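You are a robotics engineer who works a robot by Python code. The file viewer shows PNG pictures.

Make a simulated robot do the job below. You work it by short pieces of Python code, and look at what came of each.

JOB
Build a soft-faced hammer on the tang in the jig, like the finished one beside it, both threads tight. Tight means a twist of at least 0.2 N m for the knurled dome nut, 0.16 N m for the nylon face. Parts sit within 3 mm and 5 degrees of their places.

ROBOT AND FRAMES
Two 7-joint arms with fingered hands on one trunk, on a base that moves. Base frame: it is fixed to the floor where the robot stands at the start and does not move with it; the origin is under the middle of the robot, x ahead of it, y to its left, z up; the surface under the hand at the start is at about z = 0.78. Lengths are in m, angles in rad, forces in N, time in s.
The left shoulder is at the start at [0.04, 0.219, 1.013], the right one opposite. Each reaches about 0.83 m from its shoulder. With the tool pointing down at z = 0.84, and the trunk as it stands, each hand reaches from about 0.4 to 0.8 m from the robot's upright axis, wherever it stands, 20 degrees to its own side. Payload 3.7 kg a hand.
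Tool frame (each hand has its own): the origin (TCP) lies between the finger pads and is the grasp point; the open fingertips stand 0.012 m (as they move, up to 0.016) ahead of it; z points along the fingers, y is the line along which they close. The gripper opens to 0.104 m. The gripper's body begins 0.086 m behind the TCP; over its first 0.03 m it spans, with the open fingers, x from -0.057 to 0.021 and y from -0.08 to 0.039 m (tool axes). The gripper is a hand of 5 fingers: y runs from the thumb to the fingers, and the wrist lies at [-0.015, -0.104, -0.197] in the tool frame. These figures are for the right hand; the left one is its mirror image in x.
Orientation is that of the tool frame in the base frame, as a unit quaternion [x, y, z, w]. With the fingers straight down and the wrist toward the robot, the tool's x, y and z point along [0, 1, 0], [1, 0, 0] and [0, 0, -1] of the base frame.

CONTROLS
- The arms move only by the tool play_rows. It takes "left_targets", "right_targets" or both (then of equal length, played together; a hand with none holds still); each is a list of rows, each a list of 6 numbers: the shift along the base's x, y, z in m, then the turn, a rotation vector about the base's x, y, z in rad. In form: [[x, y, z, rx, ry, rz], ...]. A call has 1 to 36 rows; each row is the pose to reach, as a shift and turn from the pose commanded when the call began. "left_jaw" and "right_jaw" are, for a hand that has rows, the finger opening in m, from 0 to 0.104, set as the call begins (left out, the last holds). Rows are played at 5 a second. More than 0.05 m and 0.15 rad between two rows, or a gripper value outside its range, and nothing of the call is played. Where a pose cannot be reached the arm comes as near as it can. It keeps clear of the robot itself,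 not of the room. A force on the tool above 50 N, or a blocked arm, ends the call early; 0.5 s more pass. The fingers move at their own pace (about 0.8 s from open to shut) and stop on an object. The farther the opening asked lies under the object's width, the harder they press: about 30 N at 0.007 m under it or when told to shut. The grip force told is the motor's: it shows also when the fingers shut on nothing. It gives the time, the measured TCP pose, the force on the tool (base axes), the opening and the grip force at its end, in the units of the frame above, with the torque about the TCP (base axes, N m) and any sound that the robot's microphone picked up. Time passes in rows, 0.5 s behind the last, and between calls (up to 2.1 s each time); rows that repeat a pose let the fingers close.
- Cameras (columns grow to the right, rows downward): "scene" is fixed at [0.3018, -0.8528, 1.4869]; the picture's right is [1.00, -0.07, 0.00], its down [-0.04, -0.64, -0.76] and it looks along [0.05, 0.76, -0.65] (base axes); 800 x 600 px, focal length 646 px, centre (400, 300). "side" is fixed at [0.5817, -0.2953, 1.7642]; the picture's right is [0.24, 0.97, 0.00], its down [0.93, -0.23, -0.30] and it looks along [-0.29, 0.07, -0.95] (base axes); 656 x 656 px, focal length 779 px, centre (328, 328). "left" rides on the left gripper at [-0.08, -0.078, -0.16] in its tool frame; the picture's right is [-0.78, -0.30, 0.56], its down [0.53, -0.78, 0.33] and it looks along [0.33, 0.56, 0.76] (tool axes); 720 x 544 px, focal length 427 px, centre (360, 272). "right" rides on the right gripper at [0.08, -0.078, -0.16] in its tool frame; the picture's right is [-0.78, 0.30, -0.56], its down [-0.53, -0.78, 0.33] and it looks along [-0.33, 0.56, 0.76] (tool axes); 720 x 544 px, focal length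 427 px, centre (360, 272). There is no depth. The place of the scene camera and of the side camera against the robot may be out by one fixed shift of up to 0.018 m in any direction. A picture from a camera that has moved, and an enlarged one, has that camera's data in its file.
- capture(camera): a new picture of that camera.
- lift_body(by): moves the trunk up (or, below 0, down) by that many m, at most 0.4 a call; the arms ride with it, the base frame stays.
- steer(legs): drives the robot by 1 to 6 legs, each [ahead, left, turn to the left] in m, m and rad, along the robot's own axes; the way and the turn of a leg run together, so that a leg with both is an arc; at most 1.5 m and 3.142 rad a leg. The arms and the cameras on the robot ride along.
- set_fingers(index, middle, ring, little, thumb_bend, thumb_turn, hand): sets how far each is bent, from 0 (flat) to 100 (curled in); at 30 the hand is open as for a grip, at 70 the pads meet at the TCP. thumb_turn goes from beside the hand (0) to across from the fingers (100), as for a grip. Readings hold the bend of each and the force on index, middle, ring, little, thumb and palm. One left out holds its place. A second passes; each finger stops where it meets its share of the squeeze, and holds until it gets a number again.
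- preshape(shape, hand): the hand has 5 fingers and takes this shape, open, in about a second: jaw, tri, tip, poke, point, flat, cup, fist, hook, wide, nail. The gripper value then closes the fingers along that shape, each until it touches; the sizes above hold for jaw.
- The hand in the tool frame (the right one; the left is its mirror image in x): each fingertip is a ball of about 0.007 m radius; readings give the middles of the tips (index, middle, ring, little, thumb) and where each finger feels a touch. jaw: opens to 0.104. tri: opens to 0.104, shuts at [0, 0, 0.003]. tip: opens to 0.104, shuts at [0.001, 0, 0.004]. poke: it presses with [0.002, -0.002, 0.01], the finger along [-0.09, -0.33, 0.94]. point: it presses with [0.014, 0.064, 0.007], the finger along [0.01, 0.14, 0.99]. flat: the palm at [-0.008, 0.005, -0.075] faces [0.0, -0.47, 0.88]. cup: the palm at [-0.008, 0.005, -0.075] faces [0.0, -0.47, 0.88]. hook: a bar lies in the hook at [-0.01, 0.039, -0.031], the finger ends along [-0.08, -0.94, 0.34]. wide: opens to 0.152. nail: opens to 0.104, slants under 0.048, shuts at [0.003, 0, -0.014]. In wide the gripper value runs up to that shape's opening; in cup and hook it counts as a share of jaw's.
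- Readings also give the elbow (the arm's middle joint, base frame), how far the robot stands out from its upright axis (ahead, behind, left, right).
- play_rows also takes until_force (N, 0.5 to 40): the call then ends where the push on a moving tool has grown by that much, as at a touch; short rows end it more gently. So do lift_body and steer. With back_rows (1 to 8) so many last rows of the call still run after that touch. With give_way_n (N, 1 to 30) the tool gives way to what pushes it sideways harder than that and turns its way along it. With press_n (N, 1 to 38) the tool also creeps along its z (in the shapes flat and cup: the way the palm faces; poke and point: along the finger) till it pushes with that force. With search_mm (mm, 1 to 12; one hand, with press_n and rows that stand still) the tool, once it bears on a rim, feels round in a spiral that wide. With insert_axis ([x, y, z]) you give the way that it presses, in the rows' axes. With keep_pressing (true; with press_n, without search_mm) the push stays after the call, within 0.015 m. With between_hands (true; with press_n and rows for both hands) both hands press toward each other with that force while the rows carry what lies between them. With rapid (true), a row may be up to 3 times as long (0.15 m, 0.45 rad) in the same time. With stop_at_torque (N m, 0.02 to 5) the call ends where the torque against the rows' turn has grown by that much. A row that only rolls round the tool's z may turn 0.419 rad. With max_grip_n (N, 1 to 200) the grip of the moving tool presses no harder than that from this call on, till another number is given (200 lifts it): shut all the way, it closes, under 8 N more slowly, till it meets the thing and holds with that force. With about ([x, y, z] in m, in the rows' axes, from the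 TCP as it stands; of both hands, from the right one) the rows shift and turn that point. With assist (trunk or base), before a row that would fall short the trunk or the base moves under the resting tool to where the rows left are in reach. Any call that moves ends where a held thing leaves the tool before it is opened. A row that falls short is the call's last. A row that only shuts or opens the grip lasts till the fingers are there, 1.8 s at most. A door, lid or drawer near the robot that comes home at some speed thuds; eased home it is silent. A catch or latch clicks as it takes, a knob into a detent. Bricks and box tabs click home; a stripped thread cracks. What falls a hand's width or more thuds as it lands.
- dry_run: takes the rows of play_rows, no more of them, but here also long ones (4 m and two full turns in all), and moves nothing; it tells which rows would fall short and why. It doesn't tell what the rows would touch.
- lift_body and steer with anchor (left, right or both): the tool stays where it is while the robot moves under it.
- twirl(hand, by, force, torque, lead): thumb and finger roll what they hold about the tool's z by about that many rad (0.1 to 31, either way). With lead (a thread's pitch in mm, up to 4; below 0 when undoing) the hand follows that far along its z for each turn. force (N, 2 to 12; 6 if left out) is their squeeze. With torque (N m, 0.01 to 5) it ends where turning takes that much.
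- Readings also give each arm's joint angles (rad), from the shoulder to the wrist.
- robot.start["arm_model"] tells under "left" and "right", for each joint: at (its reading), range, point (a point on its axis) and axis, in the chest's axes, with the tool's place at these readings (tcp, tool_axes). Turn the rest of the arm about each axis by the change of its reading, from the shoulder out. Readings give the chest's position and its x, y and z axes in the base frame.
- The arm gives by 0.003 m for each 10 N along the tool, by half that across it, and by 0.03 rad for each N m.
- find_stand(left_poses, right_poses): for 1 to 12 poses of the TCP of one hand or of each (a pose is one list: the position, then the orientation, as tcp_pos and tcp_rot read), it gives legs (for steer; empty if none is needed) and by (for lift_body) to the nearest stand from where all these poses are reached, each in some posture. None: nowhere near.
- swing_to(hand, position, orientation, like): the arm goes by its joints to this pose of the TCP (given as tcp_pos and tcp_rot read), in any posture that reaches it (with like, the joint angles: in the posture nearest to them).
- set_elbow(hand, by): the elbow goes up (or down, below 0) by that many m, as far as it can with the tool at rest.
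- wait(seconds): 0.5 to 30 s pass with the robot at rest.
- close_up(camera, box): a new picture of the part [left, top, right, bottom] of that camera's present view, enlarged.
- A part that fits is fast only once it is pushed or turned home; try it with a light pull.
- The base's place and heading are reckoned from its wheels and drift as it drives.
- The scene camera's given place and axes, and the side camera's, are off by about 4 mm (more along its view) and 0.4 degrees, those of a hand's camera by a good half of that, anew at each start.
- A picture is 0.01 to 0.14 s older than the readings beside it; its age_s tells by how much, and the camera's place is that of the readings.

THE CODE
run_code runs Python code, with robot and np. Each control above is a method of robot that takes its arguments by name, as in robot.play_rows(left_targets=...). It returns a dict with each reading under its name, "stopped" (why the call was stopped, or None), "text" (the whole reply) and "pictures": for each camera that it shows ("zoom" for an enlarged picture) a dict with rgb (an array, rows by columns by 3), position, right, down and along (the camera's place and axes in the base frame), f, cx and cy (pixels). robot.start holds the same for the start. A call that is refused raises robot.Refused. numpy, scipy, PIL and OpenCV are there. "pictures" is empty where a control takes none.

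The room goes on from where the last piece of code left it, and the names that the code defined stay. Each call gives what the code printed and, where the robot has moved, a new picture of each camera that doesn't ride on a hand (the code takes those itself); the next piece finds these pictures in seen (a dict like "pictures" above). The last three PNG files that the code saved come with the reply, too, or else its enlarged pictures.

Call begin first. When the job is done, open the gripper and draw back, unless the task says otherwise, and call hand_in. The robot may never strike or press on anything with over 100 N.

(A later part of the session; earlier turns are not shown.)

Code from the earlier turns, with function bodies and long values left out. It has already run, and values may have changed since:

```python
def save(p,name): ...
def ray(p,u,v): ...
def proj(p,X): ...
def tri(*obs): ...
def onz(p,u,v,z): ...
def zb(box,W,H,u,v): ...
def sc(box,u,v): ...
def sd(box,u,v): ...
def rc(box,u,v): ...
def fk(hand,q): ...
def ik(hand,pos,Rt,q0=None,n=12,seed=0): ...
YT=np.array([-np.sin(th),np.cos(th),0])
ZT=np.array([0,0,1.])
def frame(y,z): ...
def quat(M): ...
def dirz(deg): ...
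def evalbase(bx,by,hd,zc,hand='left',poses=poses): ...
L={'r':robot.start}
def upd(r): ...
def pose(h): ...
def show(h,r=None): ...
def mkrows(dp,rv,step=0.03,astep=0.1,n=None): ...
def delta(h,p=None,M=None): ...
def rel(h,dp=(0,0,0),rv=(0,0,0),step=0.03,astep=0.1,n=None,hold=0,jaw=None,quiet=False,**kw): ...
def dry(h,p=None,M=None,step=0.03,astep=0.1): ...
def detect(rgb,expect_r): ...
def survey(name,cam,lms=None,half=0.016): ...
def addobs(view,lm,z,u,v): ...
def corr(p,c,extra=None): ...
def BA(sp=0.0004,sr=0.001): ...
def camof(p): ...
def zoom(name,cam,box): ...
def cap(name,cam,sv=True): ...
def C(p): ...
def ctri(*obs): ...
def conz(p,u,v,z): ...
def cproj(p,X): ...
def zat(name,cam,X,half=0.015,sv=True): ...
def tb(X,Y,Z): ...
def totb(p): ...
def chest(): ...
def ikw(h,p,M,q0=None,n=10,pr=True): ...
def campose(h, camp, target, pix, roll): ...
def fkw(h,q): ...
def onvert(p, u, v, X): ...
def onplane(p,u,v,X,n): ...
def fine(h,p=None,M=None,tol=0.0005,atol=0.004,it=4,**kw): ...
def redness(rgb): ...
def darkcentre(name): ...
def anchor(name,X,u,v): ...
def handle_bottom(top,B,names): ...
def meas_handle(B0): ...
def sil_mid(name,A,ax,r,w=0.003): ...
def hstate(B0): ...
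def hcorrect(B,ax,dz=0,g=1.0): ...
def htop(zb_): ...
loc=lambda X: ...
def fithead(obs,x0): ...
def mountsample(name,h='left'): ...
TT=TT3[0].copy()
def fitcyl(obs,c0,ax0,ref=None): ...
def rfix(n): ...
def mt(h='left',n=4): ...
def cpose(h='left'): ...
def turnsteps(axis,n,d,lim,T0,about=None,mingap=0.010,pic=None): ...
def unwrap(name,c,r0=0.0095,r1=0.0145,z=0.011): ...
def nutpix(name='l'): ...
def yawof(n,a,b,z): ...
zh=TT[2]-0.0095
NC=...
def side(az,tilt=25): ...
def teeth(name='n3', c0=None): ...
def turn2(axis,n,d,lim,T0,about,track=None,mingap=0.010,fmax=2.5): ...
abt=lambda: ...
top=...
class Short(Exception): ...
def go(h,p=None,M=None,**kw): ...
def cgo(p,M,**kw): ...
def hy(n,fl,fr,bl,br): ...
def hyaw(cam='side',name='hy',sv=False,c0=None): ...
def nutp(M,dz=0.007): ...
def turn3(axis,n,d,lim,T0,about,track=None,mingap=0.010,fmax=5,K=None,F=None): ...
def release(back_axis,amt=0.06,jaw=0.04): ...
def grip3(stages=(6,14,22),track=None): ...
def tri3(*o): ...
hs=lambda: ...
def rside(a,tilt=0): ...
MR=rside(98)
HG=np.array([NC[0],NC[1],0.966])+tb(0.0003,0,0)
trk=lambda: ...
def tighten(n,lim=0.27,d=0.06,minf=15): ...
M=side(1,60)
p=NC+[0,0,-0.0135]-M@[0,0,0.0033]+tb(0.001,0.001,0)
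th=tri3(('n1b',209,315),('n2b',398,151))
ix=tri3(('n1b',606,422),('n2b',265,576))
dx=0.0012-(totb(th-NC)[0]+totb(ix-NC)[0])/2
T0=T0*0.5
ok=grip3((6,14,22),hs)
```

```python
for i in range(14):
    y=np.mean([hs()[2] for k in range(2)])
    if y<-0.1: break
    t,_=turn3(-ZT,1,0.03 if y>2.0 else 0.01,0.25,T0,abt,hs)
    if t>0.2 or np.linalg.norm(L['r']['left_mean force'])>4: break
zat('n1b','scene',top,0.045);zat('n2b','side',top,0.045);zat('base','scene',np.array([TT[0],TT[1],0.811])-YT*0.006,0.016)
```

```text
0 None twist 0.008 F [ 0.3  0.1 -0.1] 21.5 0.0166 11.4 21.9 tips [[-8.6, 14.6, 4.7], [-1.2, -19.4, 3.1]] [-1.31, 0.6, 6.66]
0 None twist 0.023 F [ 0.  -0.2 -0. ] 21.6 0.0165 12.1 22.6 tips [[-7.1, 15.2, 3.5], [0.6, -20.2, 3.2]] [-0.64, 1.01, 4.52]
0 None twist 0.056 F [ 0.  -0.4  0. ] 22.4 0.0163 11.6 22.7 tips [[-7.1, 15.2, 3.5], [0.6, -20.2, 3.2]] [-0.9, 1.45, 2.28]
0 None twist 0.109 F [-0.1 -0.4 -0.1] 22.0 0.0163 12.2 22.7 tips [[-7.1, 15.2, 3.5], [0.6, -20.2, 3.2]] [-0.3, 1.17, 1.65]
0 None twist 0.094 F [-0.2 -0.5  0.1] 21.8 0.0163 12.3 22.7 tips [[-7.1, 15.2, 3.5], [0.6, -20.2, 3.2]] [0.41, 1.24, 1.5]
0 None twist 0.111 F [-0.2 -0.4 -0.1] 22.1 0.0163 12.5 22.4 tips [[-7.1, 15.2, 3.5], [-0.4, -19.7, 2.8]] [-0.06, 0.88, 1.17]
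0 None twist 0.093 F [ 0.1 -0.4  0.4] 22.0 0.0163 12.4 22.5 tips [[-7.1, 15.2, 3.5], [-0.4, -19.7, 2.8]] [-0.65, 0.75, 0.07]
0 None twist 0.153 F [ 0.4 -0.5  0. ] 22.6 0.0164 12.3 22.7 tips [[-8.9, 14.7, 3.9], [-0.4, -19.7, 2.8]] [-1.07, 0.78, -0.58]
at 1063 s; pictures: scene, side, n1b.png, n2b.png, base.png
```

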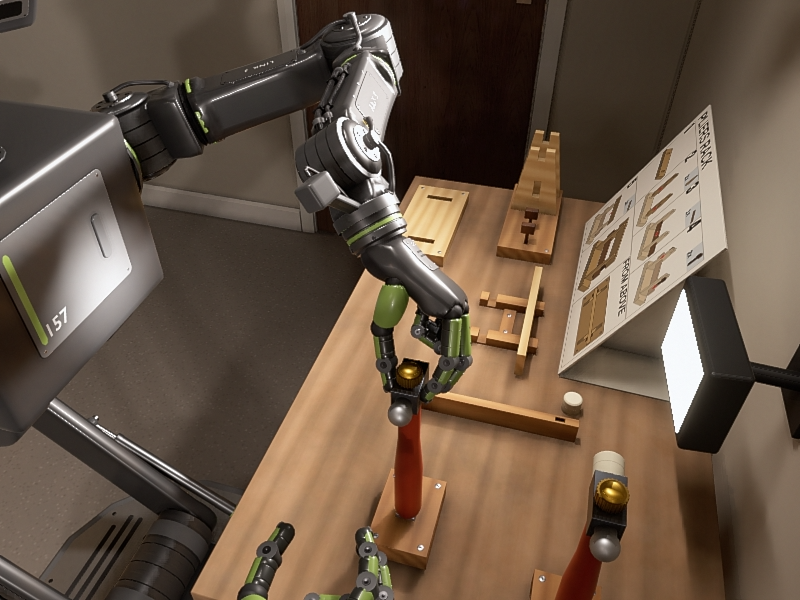

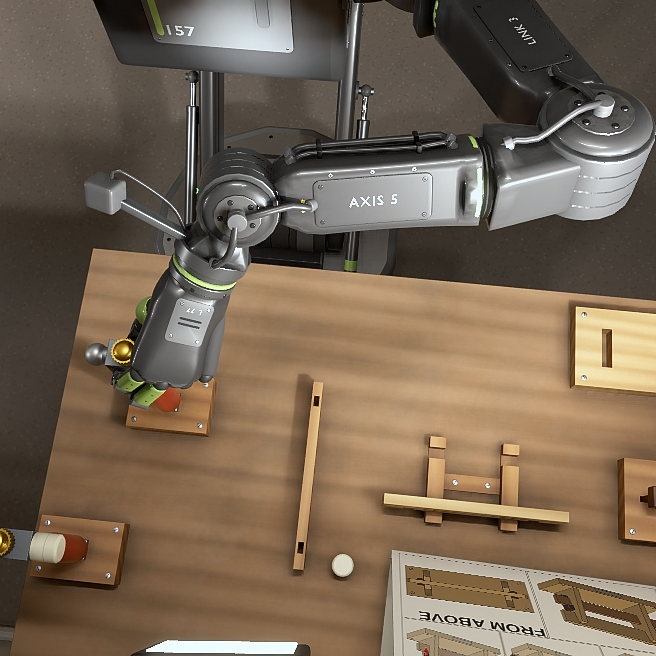

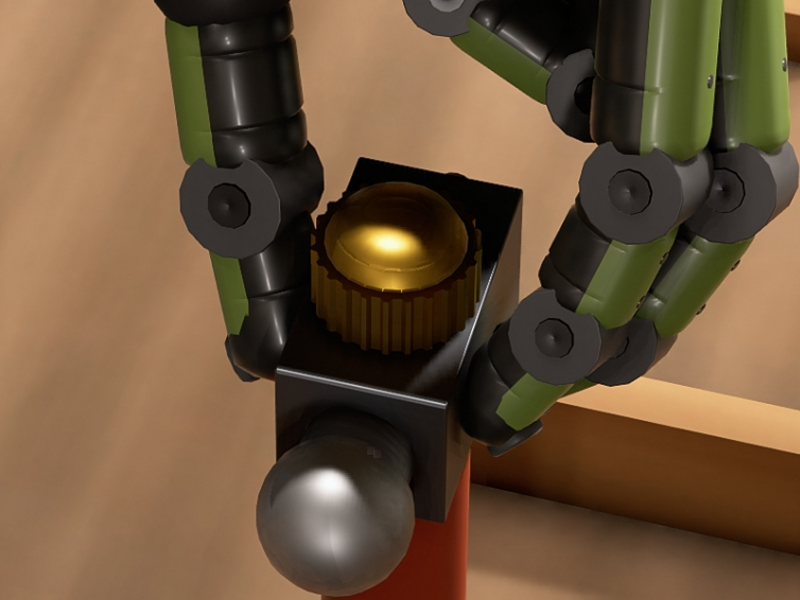

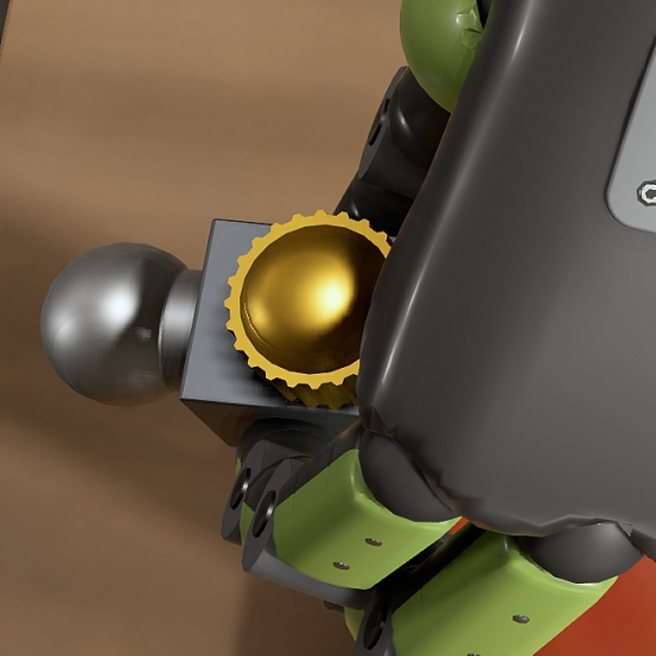

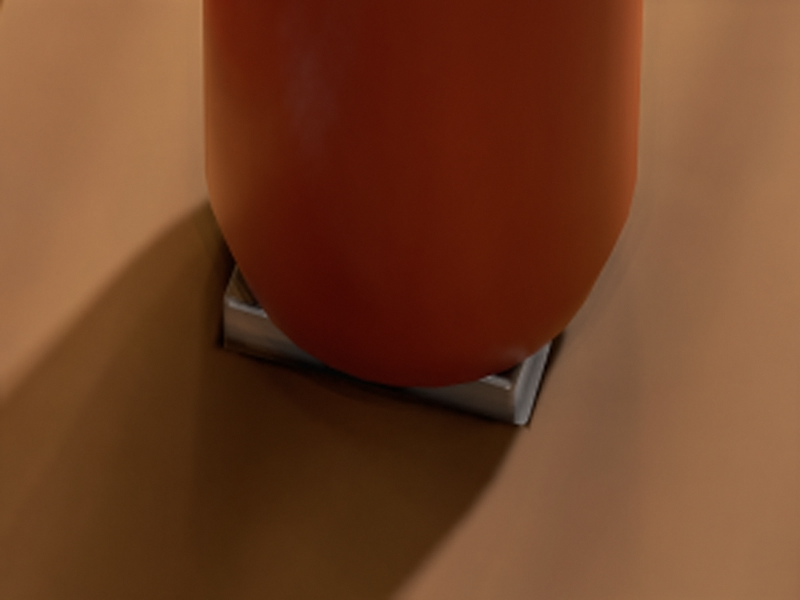

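```python
rel('left',tb(0.0005,-0.0005,0),ZT*0.05,n=2,hold=1,quiet=True,about=list(map(float,abt())))
rel('left',hold=5,n=1,jaw=0.0,max_grip_n=6,quiet=True)
rel('left',hold=5,n=1,jaw=0.048)
print(hs())
rel('left',-pose('left')[1][:,2]*0.07,step=0.012,quiet=True)
upd(robot.preshape(shape='tip',hand='left'))
rel('left',hold=3,n=1,jaw=0.04,quiet=True)
M=side(3)
go('left',nutp(M)-M[:,2]*0.04+[0,0,0.02],M)
print(teeth(),hyaw('side'),hyaw('scene'))
zat('base','scene',np.array([TT[0],TT[1],0.811])-YT*0.006,0.016)
cgo(nutp(M)-M[:,2]*0.02+[0,0,0.004],M,step=0.01)
cgo(nutp(M)+[0,0,0.001],M,step=0.006,until_force=3)
zat('n1b','scene',top,0.04);zat('n2b','side',top,0.04)
```

```text
left t 1067.2 stop: None | pos [ 0.3446 -0.4348  1.0183] rot [0.776, 0.575, -0.207, 0.156] F [0.6, -0.1, 0.2] Tq [0.02, 0.05, 0.02] gap 0.0483 grip 0.2 ff [0.0, 0.0, 0.0, 0.1, 0.0, 0.0] q [1.878, 0.513, -1.63, 1.937, 1.169, -1.08, 1.819] elb [0.3106, -0.0007, 1.1759]
[0.32, -0.08, 0.67]
left t 1074.0 stop: None | pos [ 0.3532 -0.3973  1.0743] rot [0.678, 0.503, -0.431, 0.319] F [-0.8, 0.4, 0.4] Tq [0.01, 0.0, -0.01] gap 0.0397 grip 0.0 ff [0.1, 0.0, 0.0, 0.0, 0.0, 0.0] q [1.616, 0.867, -1.445, 2.103, 0.97, -0.621, 2.051] elb [0.2908, 0.101, 1.1082]
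(np.float64(0.2), np.float64(0.0), 8.85, np.float64(0.288)) ([0.2, 0.0, 0.73], 16.7) ([0.28, -0.24, 0.78], 16.4)
left t 1075.1 stop: None | pos [ 0.3491 -0.4156  1.0489] rot [0.679, 0.499, -0.434, 0.319] F [0.1, -0.4, -0.3] Tq [-0.01, 0.03, -0.02] gap 0.0397 grip 0.1 ff [0.0, 0.0, 0.0, 0.0, 0.1, 0.0] q [1.529, 0.817, -1.435, 2.098, 0.838, -0.623, 2.114] elb [0.2969, 0.088, 1.0863]
  cerr [ 1.7  0.9 -0.7] [ 0.0007 -0.0009  0.0057]
left t 1076.5 stop: None | pos [ 0.3456 -0.4316  1.0379] rot [0.677, 0.503, -0.431, 0.32] F [-0.1, 0.5, -0.1] Tq [0.05, -0.01, 0.0] gap 0.0397 grip 0.1 ff [0.1, 0.0, 0.1, 0.0, 0.0, 0.0] q [1.515, 0.757, -1.447, 2.082, 0.754, -0.653, 2.183] elb [0.3041, 0.0702, 1.0819]
  cerr [-1.5 -0.3 -1.5] [ 0.0002  0.0004 -0.0038]
at 1076 s; pictures: scene, side, base.png, n1b.png, n2b.png
```

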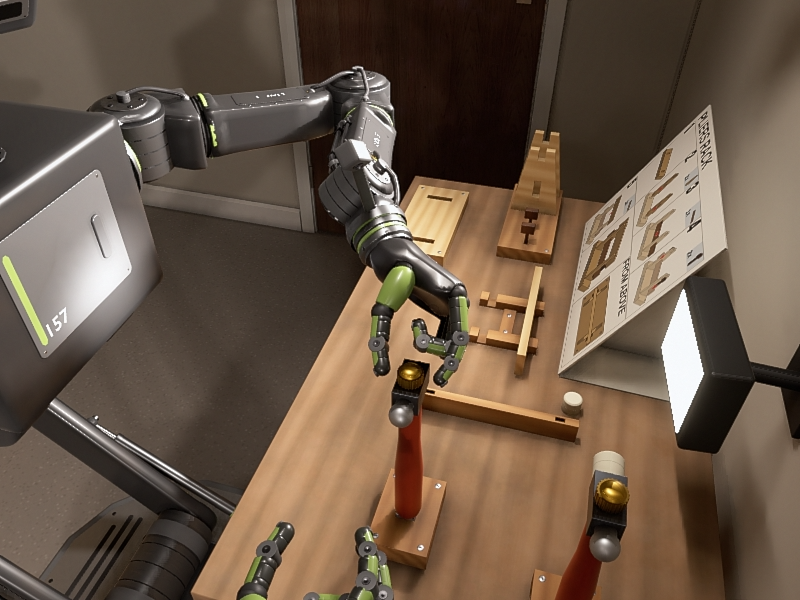

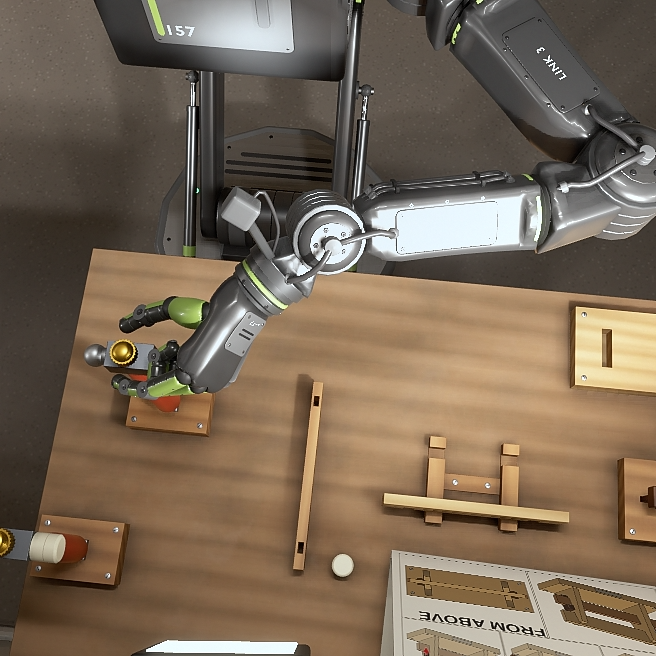

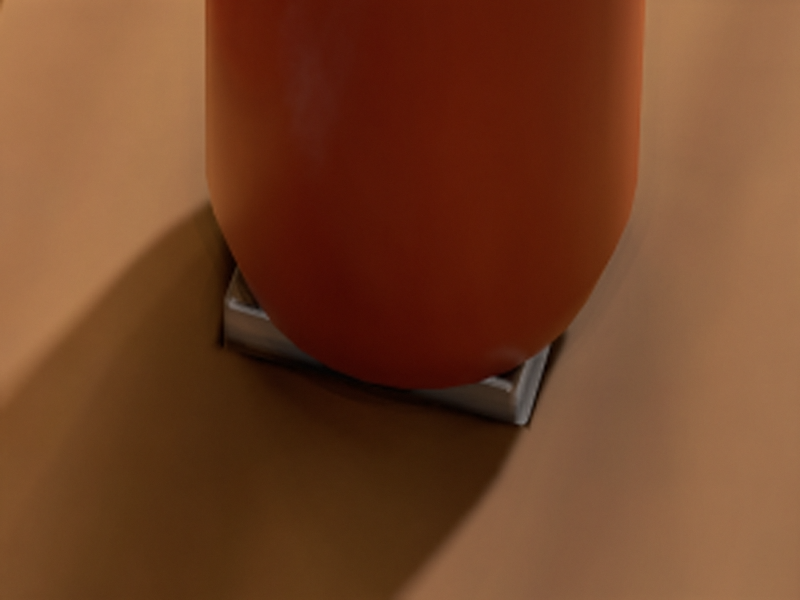

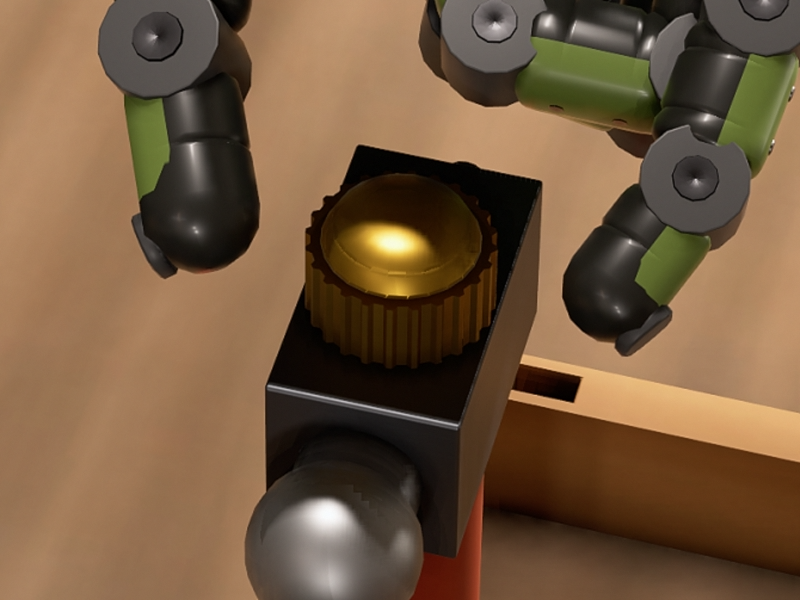

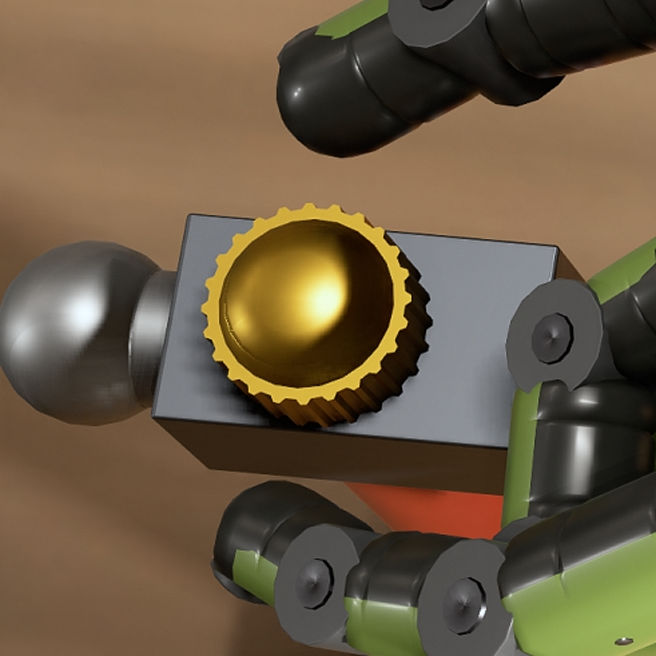

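```python
th=tri3(('n1b',199,213),('n2b',338,95));ix=tri3(('n1b',616,288),('n2b',273,540));m_=totb((th+ix)/2-NC)*1000
print(np.round(totb(th-NC)*1000,1),np.round(totb(ix-NC)*1000,1),np.round(m_,1))
d=np.array([0.0,-0.6,7.0])-m_;print(d);assert np.abs(d).max()<5
rel('left',tb(*d)/1000,n=3,hold=1,until_force=2)
T0,F0=mt(n=10);print(T0,F0);T0=T0*0.5
trk=lambda:([float(x) for x in teeth()[:3]],hyaw('side')[0][2],hyaw('scene')[0][2],L['r']['left_joint angles'][4:])
def tighten(n,lim=0.27,d=0.05,minf=12):
    c0=teeth()
    for i in range(n):
        t,_=turn3(-ZT,1,d,lim,T0,abt,trk,mingap=0.005);c=teeth();r=L['r']
        if t>lim or c[1]<c0[1]-1.7 or abs(c[1])>3 or abs(c[0])>3 or min(r['left_finger forces'][0],r['left_finger forces'][4])<minf or np.linalg.norm(r['left_mean force'])>4: print('halt');break
ok=grip3((6,12,17),teeth)
if min(L['r']['left_finger forces'][0],L['r']['left_finger forces'][4])>14: tighten(4)
zat('n1b','scene',top,0.04);zat('n2b','side',top,0.04)
```

```text
[-26.6  -1.5   9.4] [28.8  0.9  9.4] [ 1.1 -0.3  9.4]
[-1.0911 -0.3148 -2.4306]
left t 1077.4 stop: None | pos [ 0.3447 -0.4322  1.0352] rot [0.677, 0.503, -0.431, 0.32] F [-0.5, -0.6, -0.3] Tq [0.01, -0.01, 0.03] gap 0.0397 grip 0.0 ff [0.0, 0.0, 0.0, 0.0, 0.0, 0.0] q [1.504, 0.757, -1.445, 2.086, 0.742, -0.653, 2.189] elb [0.3023, 0.0711, 1.0758]
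[ 0.008 -0.001 -0.011] [ 0.095 -0.086  0.057]
6 None [ 0.001 -0.03  -0.03 ] [ 0.2 -0.   0.8] 0.0168 [6.3, 0.1, 0.1, 0.0, 6.2, 0.0] [[0.3, 15.2, 4.7], [-0.1, -18.8, 3.3]] (np.float64(0.0), np.float64(0.2), 9.43, np.float64(0.281))
12 None [-0.024  0.02  -0.04 ] [ 0.1 -0.3  0.8] 0.0163 [12.0, 0.1, 0.0, 0.0, 12.1, 0.0] [[0.7, 16.4, 3.3], [0.1, -18.4, 3.3]] (np.float64(0.2), np.float64(0.4), 9.86, np.float64(0.286))
17 None [-0.024  0.    -0.005] [ 0.  -0.1  0.2] 0.0166 [16.8, 0.0, 0.1, 0.0, 16.7, 0.0] [[-0.8, 15.2, 3.7], [0.1, -18.4, 3.3]] (np.float64(0.0), np.float64(0.2), 12.1, np.float64(0.268))
0 None twist 0.000 F [ 0.1 -0.1 -0. ] 17.2 0.0166 16.7 16.4 tips [[-0.8, 15.2, 3.7], [0.1, -18.4, 3.3]] ([-0.6, 1.0, 11.26], 2.92, 2.95, [0.815, -0.578, 2.114])
0 None twist 0.044 F [ 0.4 -0.3 -0. ] 16.7 0.0168 16.9 16.5 tips [[-0.8, 15.2, 3.7], [-1.4, -18.3, 2.9]] ([-0.8, 0.6, 9.88], 1.77, 1.7, [0.913, -0.504, 2.019])
0 None twist 0.059 F [ 0.5 -0.6 -0.1] 16.9 0.0168 16.8 16.5 tips [[-0.8, 15.2, 3.7], [-1.4, -18.3, 2.9]] ([-0.2, 0.8, 8.6], 0.7, 0.54, [1.037, -0.429, 1.904])
0 None twist 0.058 F [ 0.1 -0.3  0.3] 16.9 0.0171 17.7 17.2 tips [[-0.8, 15.2, 3.7], [-1.4, -18.3, 2.9]] ([0.0, 0.6, 5.86], 0.34, 0.21, [1.223, -0.346, 1.735])
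at 1104 s; pictures: scene, side, n1b.png, n2b.png
```

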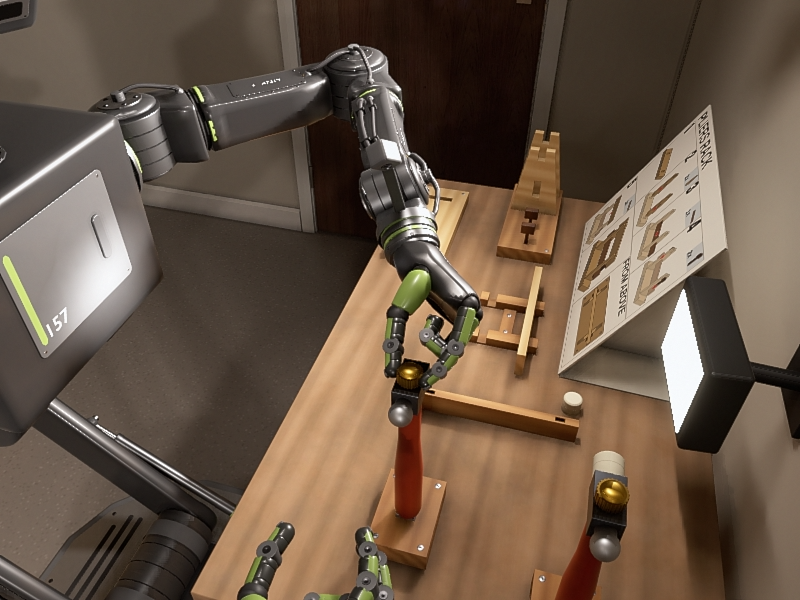

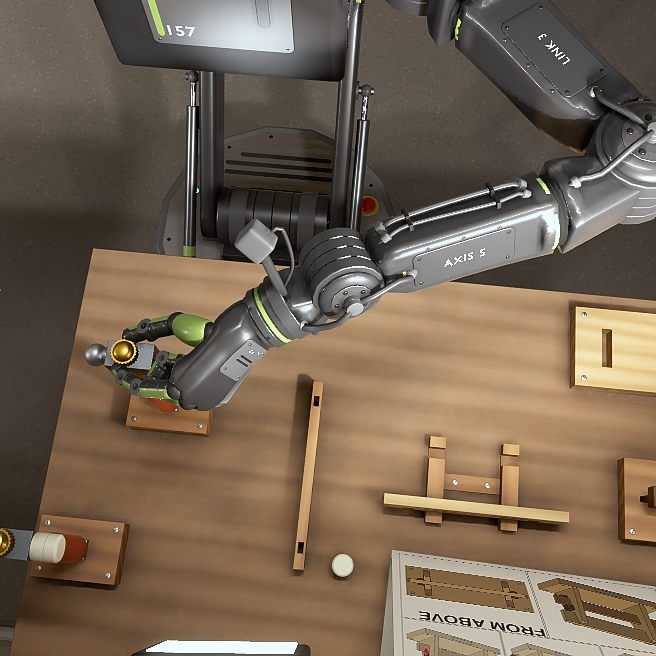

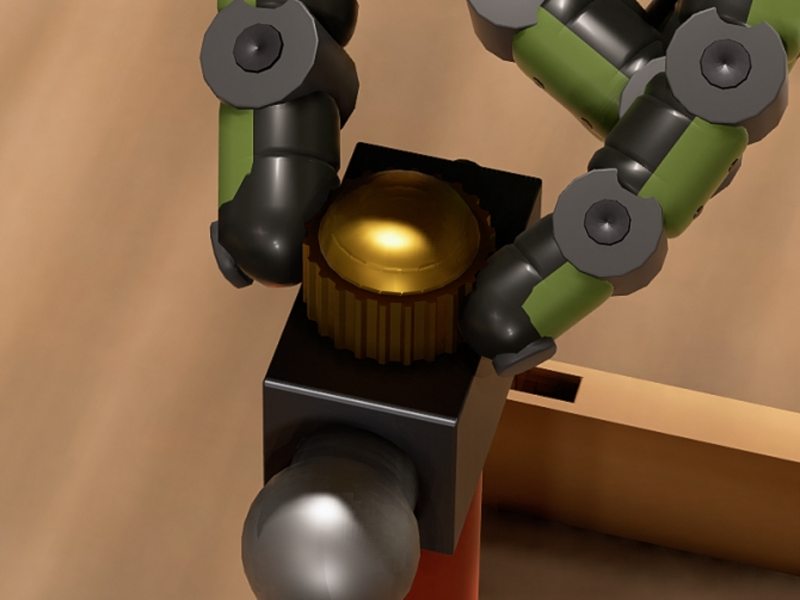

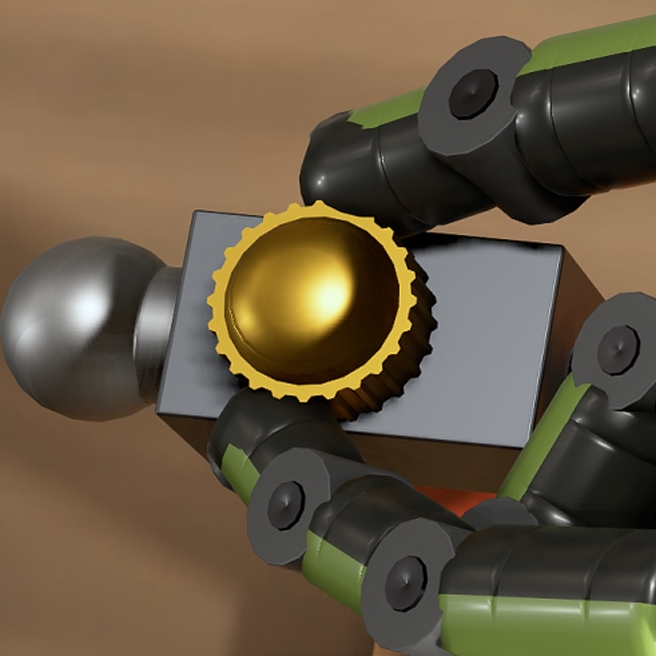

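```python
r=robot.dry_run(left_targets=mkrows([0,0,0],-ZT*0.4,0.03,0.05));print(r['text'][:200])
tighten(7)
zat('n1b','scene',top,0.04);zat('n2b','side',top,0.04)
```

```text
every row is in reach
left fingertips at the last pose, as now bent (base frame): [[0.351, -0.446, 1.033], [0.388, -0.395, 1.052], [0.396, -0.385, 1.039], [0.403, -0.378, 1.03], [0.331, -0.42, 1.034]]
0 None twist 0.066 F [-0.2 -0.7  0.4] 17.5 0.0171 17.4 17.4 tips [[-0.8, 15.2, 3.7], [-1.4, -18.3, 2.9]] ([0.4, 1.2, 3.59], 0.25, 0.23, [1.443, -0.274, 1.524])
0 None twist 0.079 F [ 0.3 -0.6  0.2] 17.1 0.0171 17.6 17.2 tips [[-0.8, 15.2, 3.7], [-1.4, -18.3, 2.9]] ([-0.2, 1.6, 0.95], 0.27, 0.18, [1.742, -0.278, 1.201])
0 None twist 0.086 F [ 0.6 -0.3  0.2] 17.0 0.0171 17.7 17.2 tips [[-0.8, 15.2, 3.7], [-1.4, -18.3, 2.9]] ([-0.6, 1.0, 13.82], 0.39, 0.01, [1.874, -0.351, 1.018])
0 None twist 0.036 F [-3.  -0.7  8.3] 17.0 0.0 14.5 0.0 tips [[-3.5, -0.3, 2.8], [2.6, -9.5, 2.5]] ([4.0, 2.2, 8.41], 7.05, 8.83, [1.995, -0.44, 0.838])
halt
at 1116 s; pictures: scene, side, n1b.png, n2b.png
```

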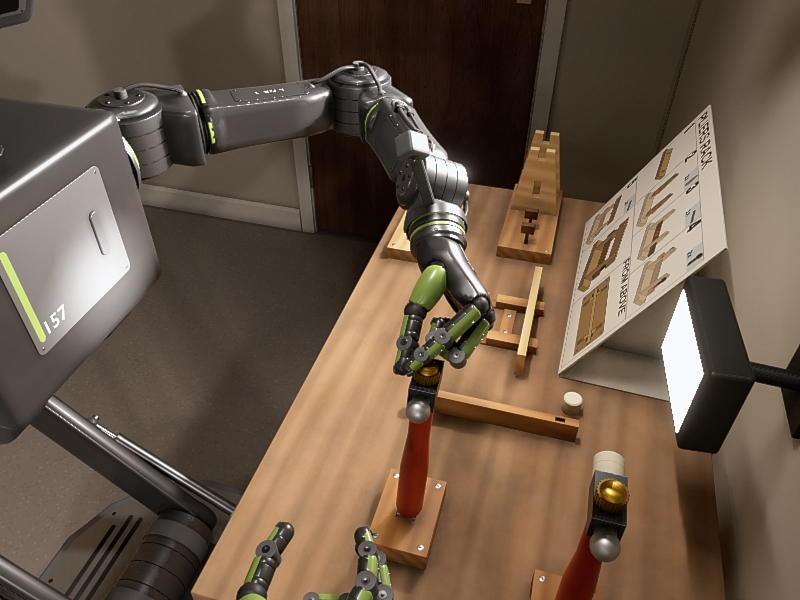

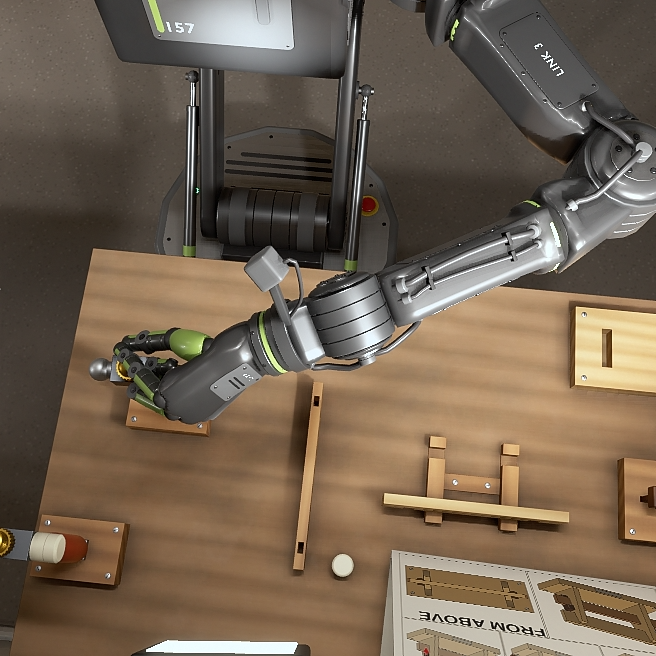

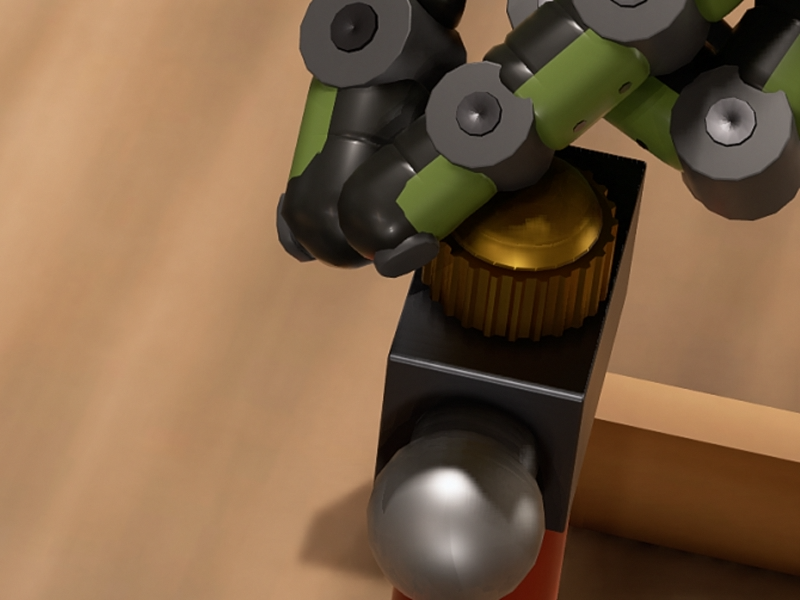

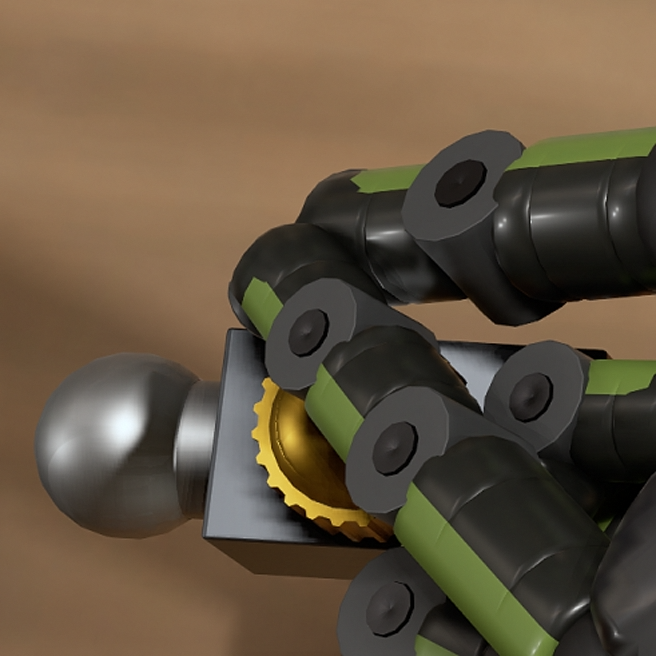

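```python
def nutxy():
    z=zat('n2b','side',top,0.05,sv=False);im=np.asarray(z['rgb']).astype(float);m=(im[...,0]>150)&(im[...,1]>0.7*im[...,0])&(im[...,2]<0.4*im[...,1])&(im[...,1]<0.92*im[...,0]);v,u=np.nonzero(m)
    return np.round(totb(conz('n2b',(np.percentile(u,1)+np.percentile(u,99))/2,(np.percentile(v,1)+np.percentile(v,99))/2,zh+0.011)-NC)*1000,1) if len(u)>50 else None
rel('left',[0,0,0.003],hold=2,n=3,jaw=0.0,max_grip_n=3)
for i in range(4):
    r=rel('left',tb(-0.003,0,0.004),n=3,hold=1,quiet=True);print(r['stopped'],np.round(totb(np.array(r['left_contact_force'])),1),r['left_finger forces'],r['left_finger_gap'],[r[k] for k in r if 'sound' in k or 'heard' in k])
zat('n1b','scene',top,0.04);zat('n2b','side',top,0.04);zat('n3b','right',top,0.05)
```

```text
left t 1118.1 stop: stopped in row 5 (left hand): the held thing left the tool; the commanded pose is now the measured one | pos [ 0.3441 -0.434   1.0427] rot [0.763, 0.355, -0.488, 0.231] F [-2.2, -0.1, 1.4] Tq [0.0, 0.01, -0.02] gap 0.0 grip 3.8 ff [0.0, 0.0, 0.1, 0.1, 0.0, 0.0] q [1.552, 0.733, -1.492, 1.778, 1.988, -0.442, 0.852] elb [0.3053, 0.06, 1.0929]
None [0.2 0.2 0.8] [0.1, 0.0, 0.1, 0.0, 0.0, 0.0] 0.0 []
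None [-0.1 -0.7  0.3] [0.1, 0.1, 0.0, 0.0, 0.0, 0.1] 0.0 []
None [0.5 0.9 0. ] [0.0, 0.0, 0.1, 0.0, 0.1, 0.0] 0.0 []
None [0.1 0.5 0.3] [0.0, 0.0, 0.0, 0.0, 0.1, 0.0] 0.0 []
at 1128 s; pictures: scene, side, n1b.png, n2b.png, n3b.png
```

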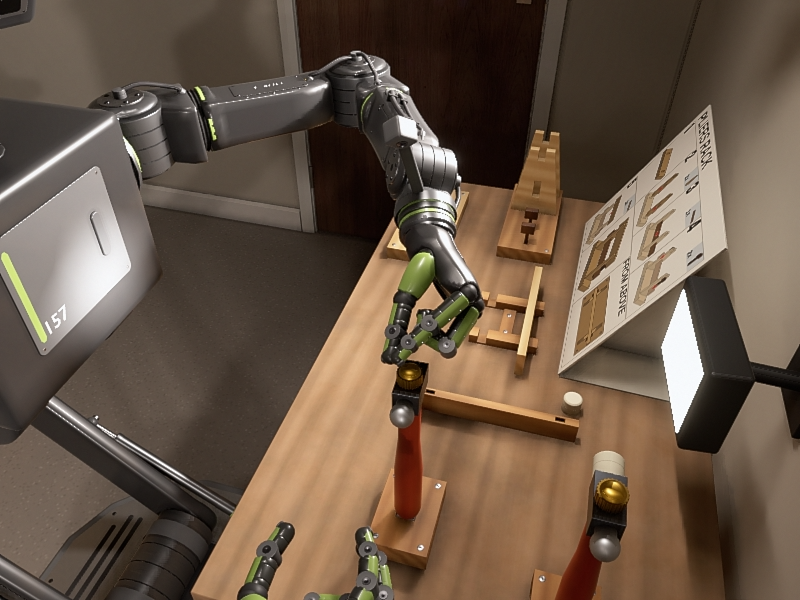

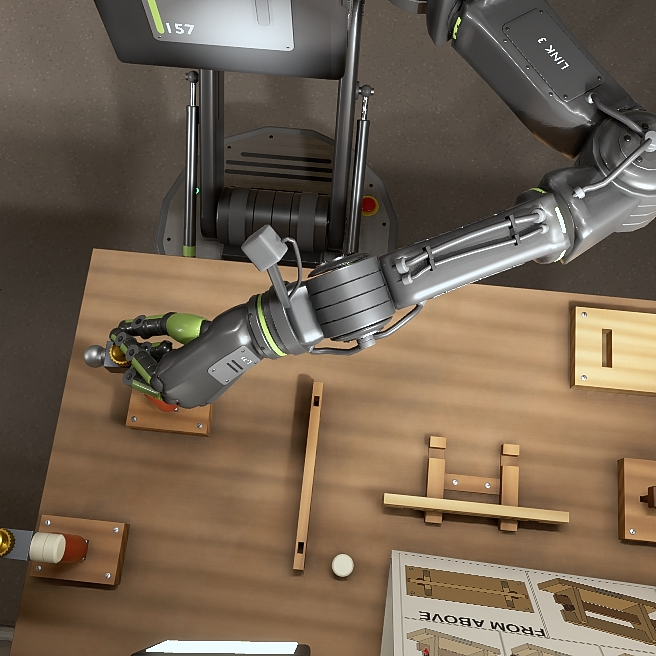

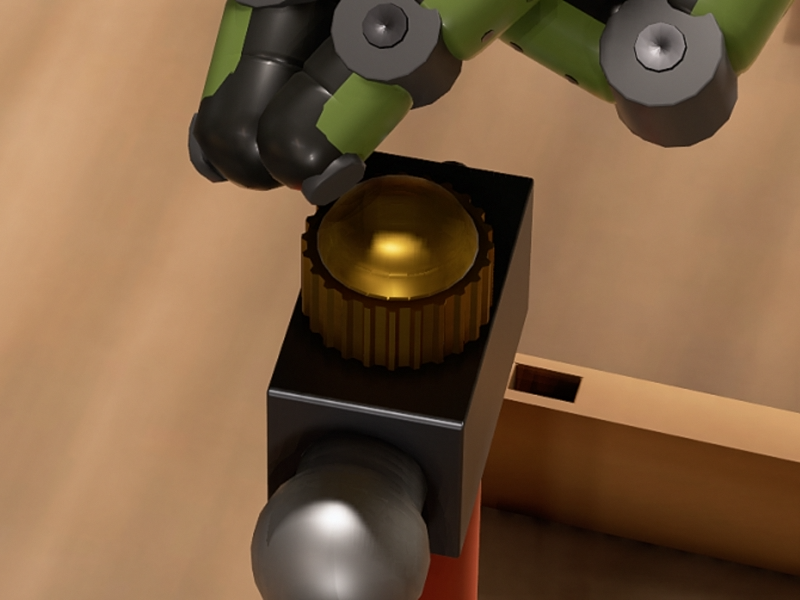

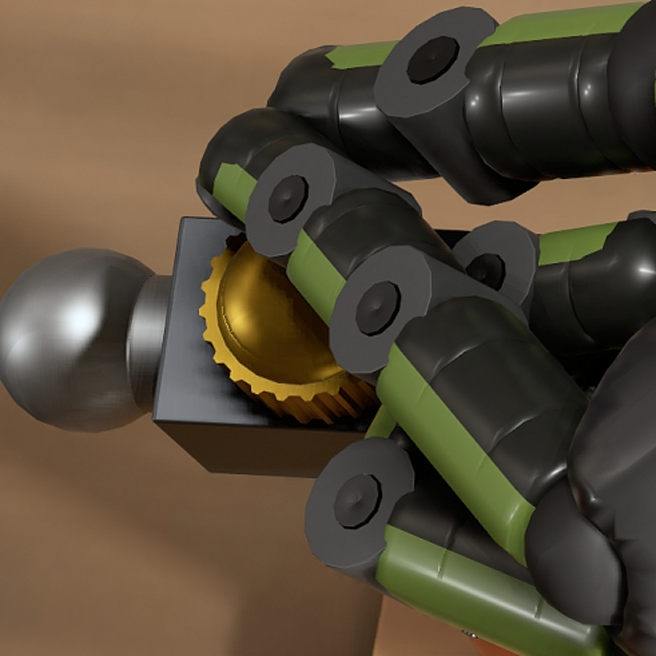

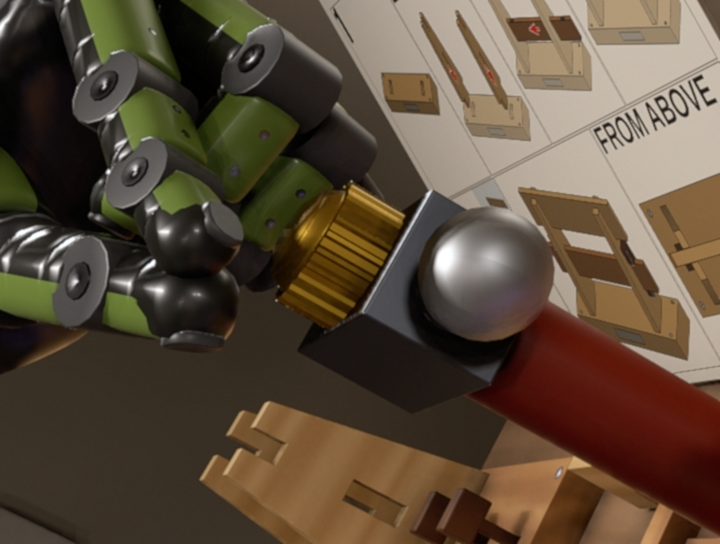

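```python
print(L['r']['chest position'])
rel('left',tb(0.005,0.02,0.015),step=0.01,quiet=True)
rel('left',hold=4,n=1,jaw=0.04,quiet=True)
M=side(24)
go('left',nutp(M)-M[:,2]*0.04+[0,0,0.015],M,astep=0.05)
print(teeth(),hyaw('side'),hyaw('scene'),L['r']['chest position'])
zat('base','scene',np.array([TT[0],TT[1],0.811])-YT*0.006,0.016)
cgo(nutp(M)-M[:,2]*0.02+[0,0,0.004],M,step=0.01)
cgo(nutp(M)+[0,0,0.001],M,step=0.006,until_force=3)
zat('n1b','scene',top,0.04);zat('n2b','side',top,0.04)
```

```text
[-0.1027, -0.2367, 1.0953]
left t 1136.6 stop: None | pos [ 0.3393 -0.396   1.0704] rot [0.577, 0.614, -0.365, 0.396] F [-0.5, 0.2, -0.8] Tq [-0.03, -0.02, -0.01] gap 0.0376 grip 0.1 ff [0.1, 0.0, 0.0, 0.0, 0.0, 0.0] q [1.67, 0.742, -1.511, 2.325, 0.529, -1.164, 2.663] elb [0.3068, 0.0621, 1.1252]
(np.float64(-0.2), np.float64(-0.4), 12.58, np.float64(0.29)) ([-0.08, -0.29, 2.89], 15.9) ([0.0, -0.57, 2.88], 16.6) [-0.1036, -0.2364, 1.0989]
left t 1137.7 stop: None | pos [ 0.339  -0.4118  1.0463] rot [0.576, 0.617, -0.367, 0.392] F [-0.2, 0.0, -0.1] Tq [0.02, 0.0, 0.01] gap 0.0376 grip 0.0 ff [0.0, 0.0, 0.0, 0.0, 0.1, 0.0] q [1.602, 0.684, -1.534, 2.292, 0.443, -1.178, 2.688] elb [0.3117, 0.0496, 1.1089]
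  cerr [3.1 0.  1.5] [ 0.0007 -0.0029  0.0017]
left t 1139.1 stop: None | pos [ 0.3448 -0.4327  1.0361] rot [0.574, 0.619, -0.365, 0.393] F [0.4, 0.6, 0.1] Tq [0.0, 0.0, 0.0] gap 0.0376 grip 0.1 ff [0.0, 0.0, 0.1, 0.0, 0.0, 0.0] q [1.545, 0.611, -1.508, 2.231, 0.403, -1.203, 2.67] elb [0.3184, 0.0257, 1.0925]
  cerr [-2.2  1.   0.4] [-0.0006 -0.0017 -0.0037]
at 1139 s; pictures: scene, side, base.png, n1b.png, n2b.png
```

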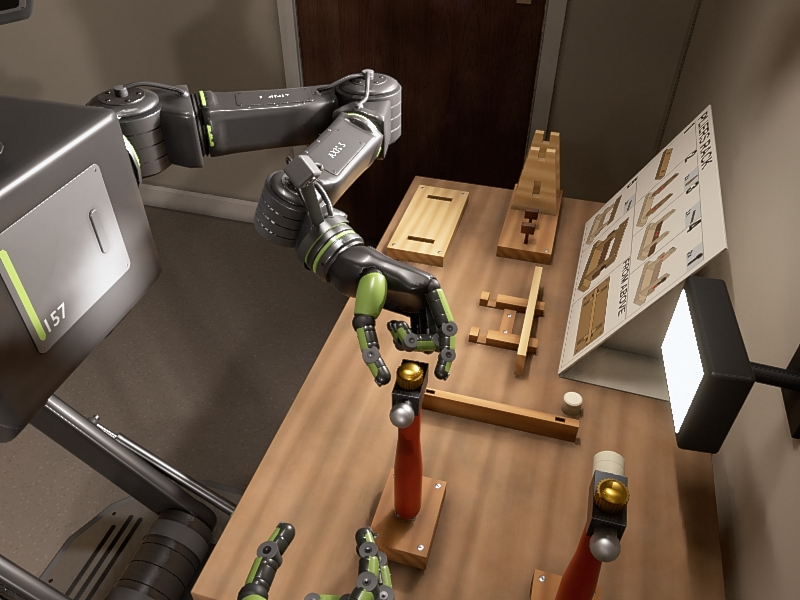

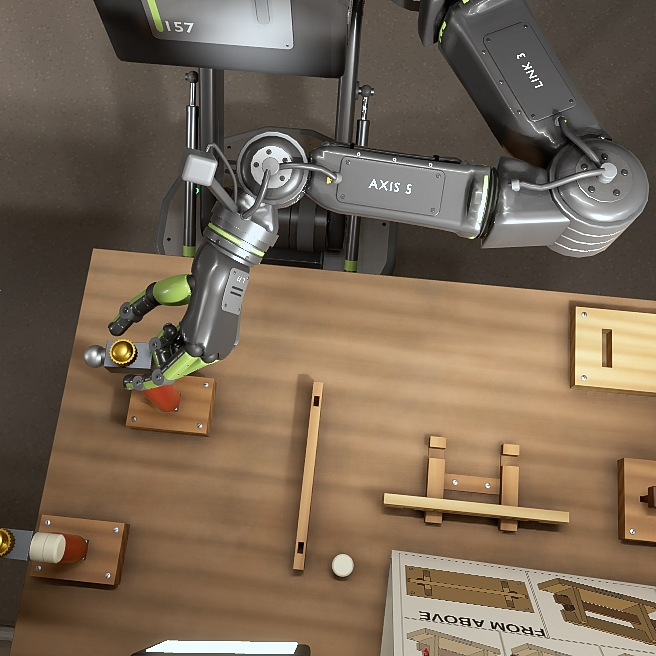

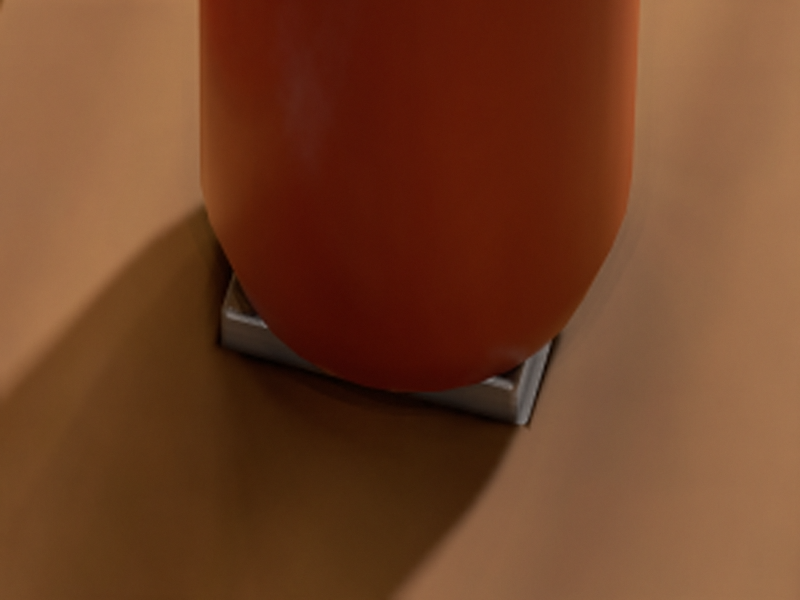

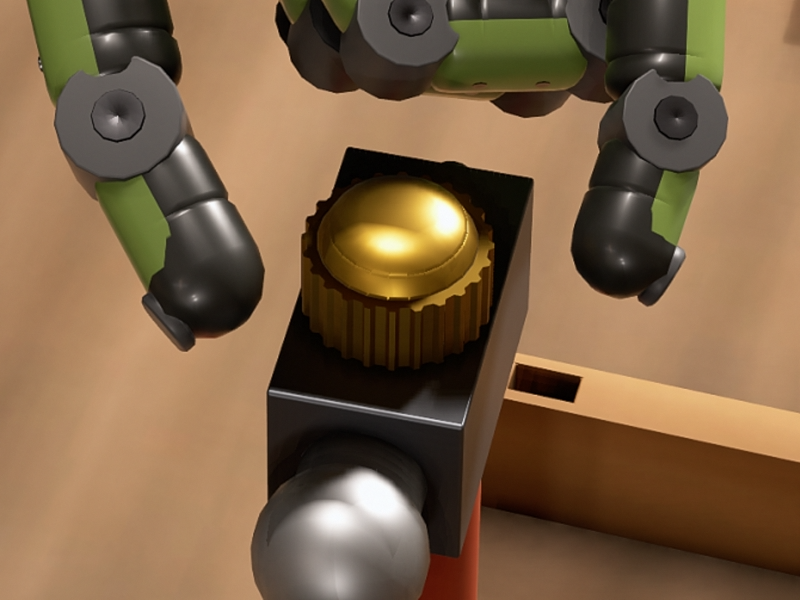

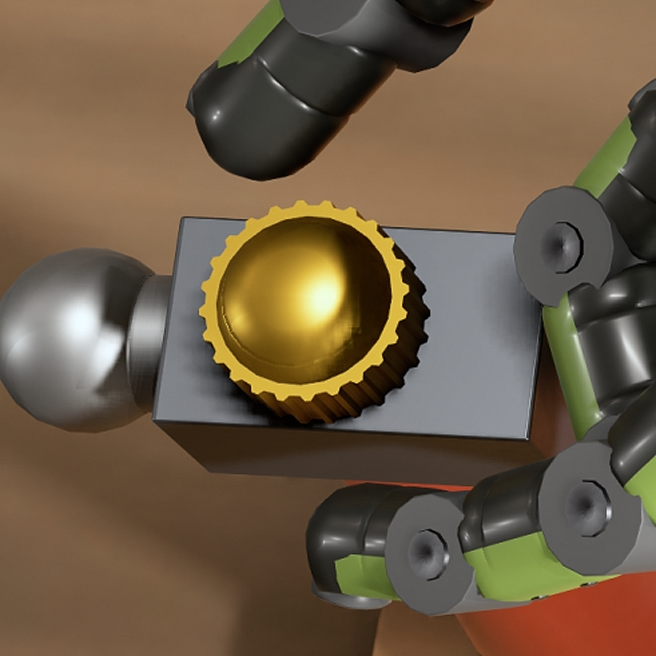

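```python
th=tri3(('n1b',205,278),('n2b',257,120));ix=tri3(('n1b',625,244),('n2b',364,541));m_=totb((th+ix)/2-NC)*1000
print(np.round(totb(th-NC)*1000,1),np.round(totb(ix-NC)*1000,1),np.round(m_,1))
d=np.array([-0.1,-0.5,6.8])-m_;print(d);assert np.abs(d).max()<5
rel('left',tb(*d)/1000,n=3,hold=1,until_force=2)
rel('left',hold=3,n=1,jaw=0.03,quiet=True)
r=rel('left',hold=8,n=1,jaw=0.0,max_grip_n=3)
print(teeth(),r['left_fingertips'],r['left_touch'])
cap('lc','left');p_,M_=pose('left');print(cproj('lc',p_+M_@[0,0.017,0.0037]),cproj('lc',p_+M_@[0,-0.017,0.0037]))
zat('n3b','left',p_+M_@[0,0,0.0037],0.03);zat('n2b','side',top,0.03)
```

```text
[-22.8 -11.1   8.1] [27.5 11.   7.1] [ 2.3 -0.   7.6]
[-2.4379 -0.4568 -0.7954]
left t 1140.1 stop: None | pos [ 0.3441 -0.4318  1.0352] rot [0.573, 0.619, -0.365, 0.394] F [0.2, -0.3, -0.5] Tq [-0.01, 0.02, -0.02] gap 0.0376 grip 0.0 ff [0.0, 0.1, 0.0, 0.1, 0.0, 0.1] q [1.539, 0.611, -1.508, 2.238, 0.398, -1.21, 2.674] elb [0.3153, 0.0247, 1.0934]
left t 1144.1 stop: None | pos [ 0.3439 -0.432   1.0353] rot [0.573, 0.619, -0.365, 0.394] F [-0.4, 1.1, -0.5] Tq [-0.01, 0.02, -0.02] gap 0.0191 grip 3.5 ff [4.2, 0.0, 0.1, 0.1, 4.4, 0.0] q [1.541, 0.611, -1.508, 2.238, 0.4, -1.21, 2.672] elb [0.3153, 0.0247, 1.0934]
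(np.float64(0.0), np.float64(0.2), 12.75, np.float64(0.279)) [[-0.0004, 0.0173, 0.0041], [0.0082, -0.0028, -0.0517], [0.0246, -0.0068, -0.0599], [0.0369, -0.0081, -0.0662], [0.0, -0.0189, 0.0033]] [[0.0, 0.0118, 0.0032], None, None, None, [0.0008, -0.013, 0.003]]
[365.3127 317.5636] [388.2899 380.6732]
at 1144 s; pictures: scene, side, lc.png, n3b.png, n2b.png
```

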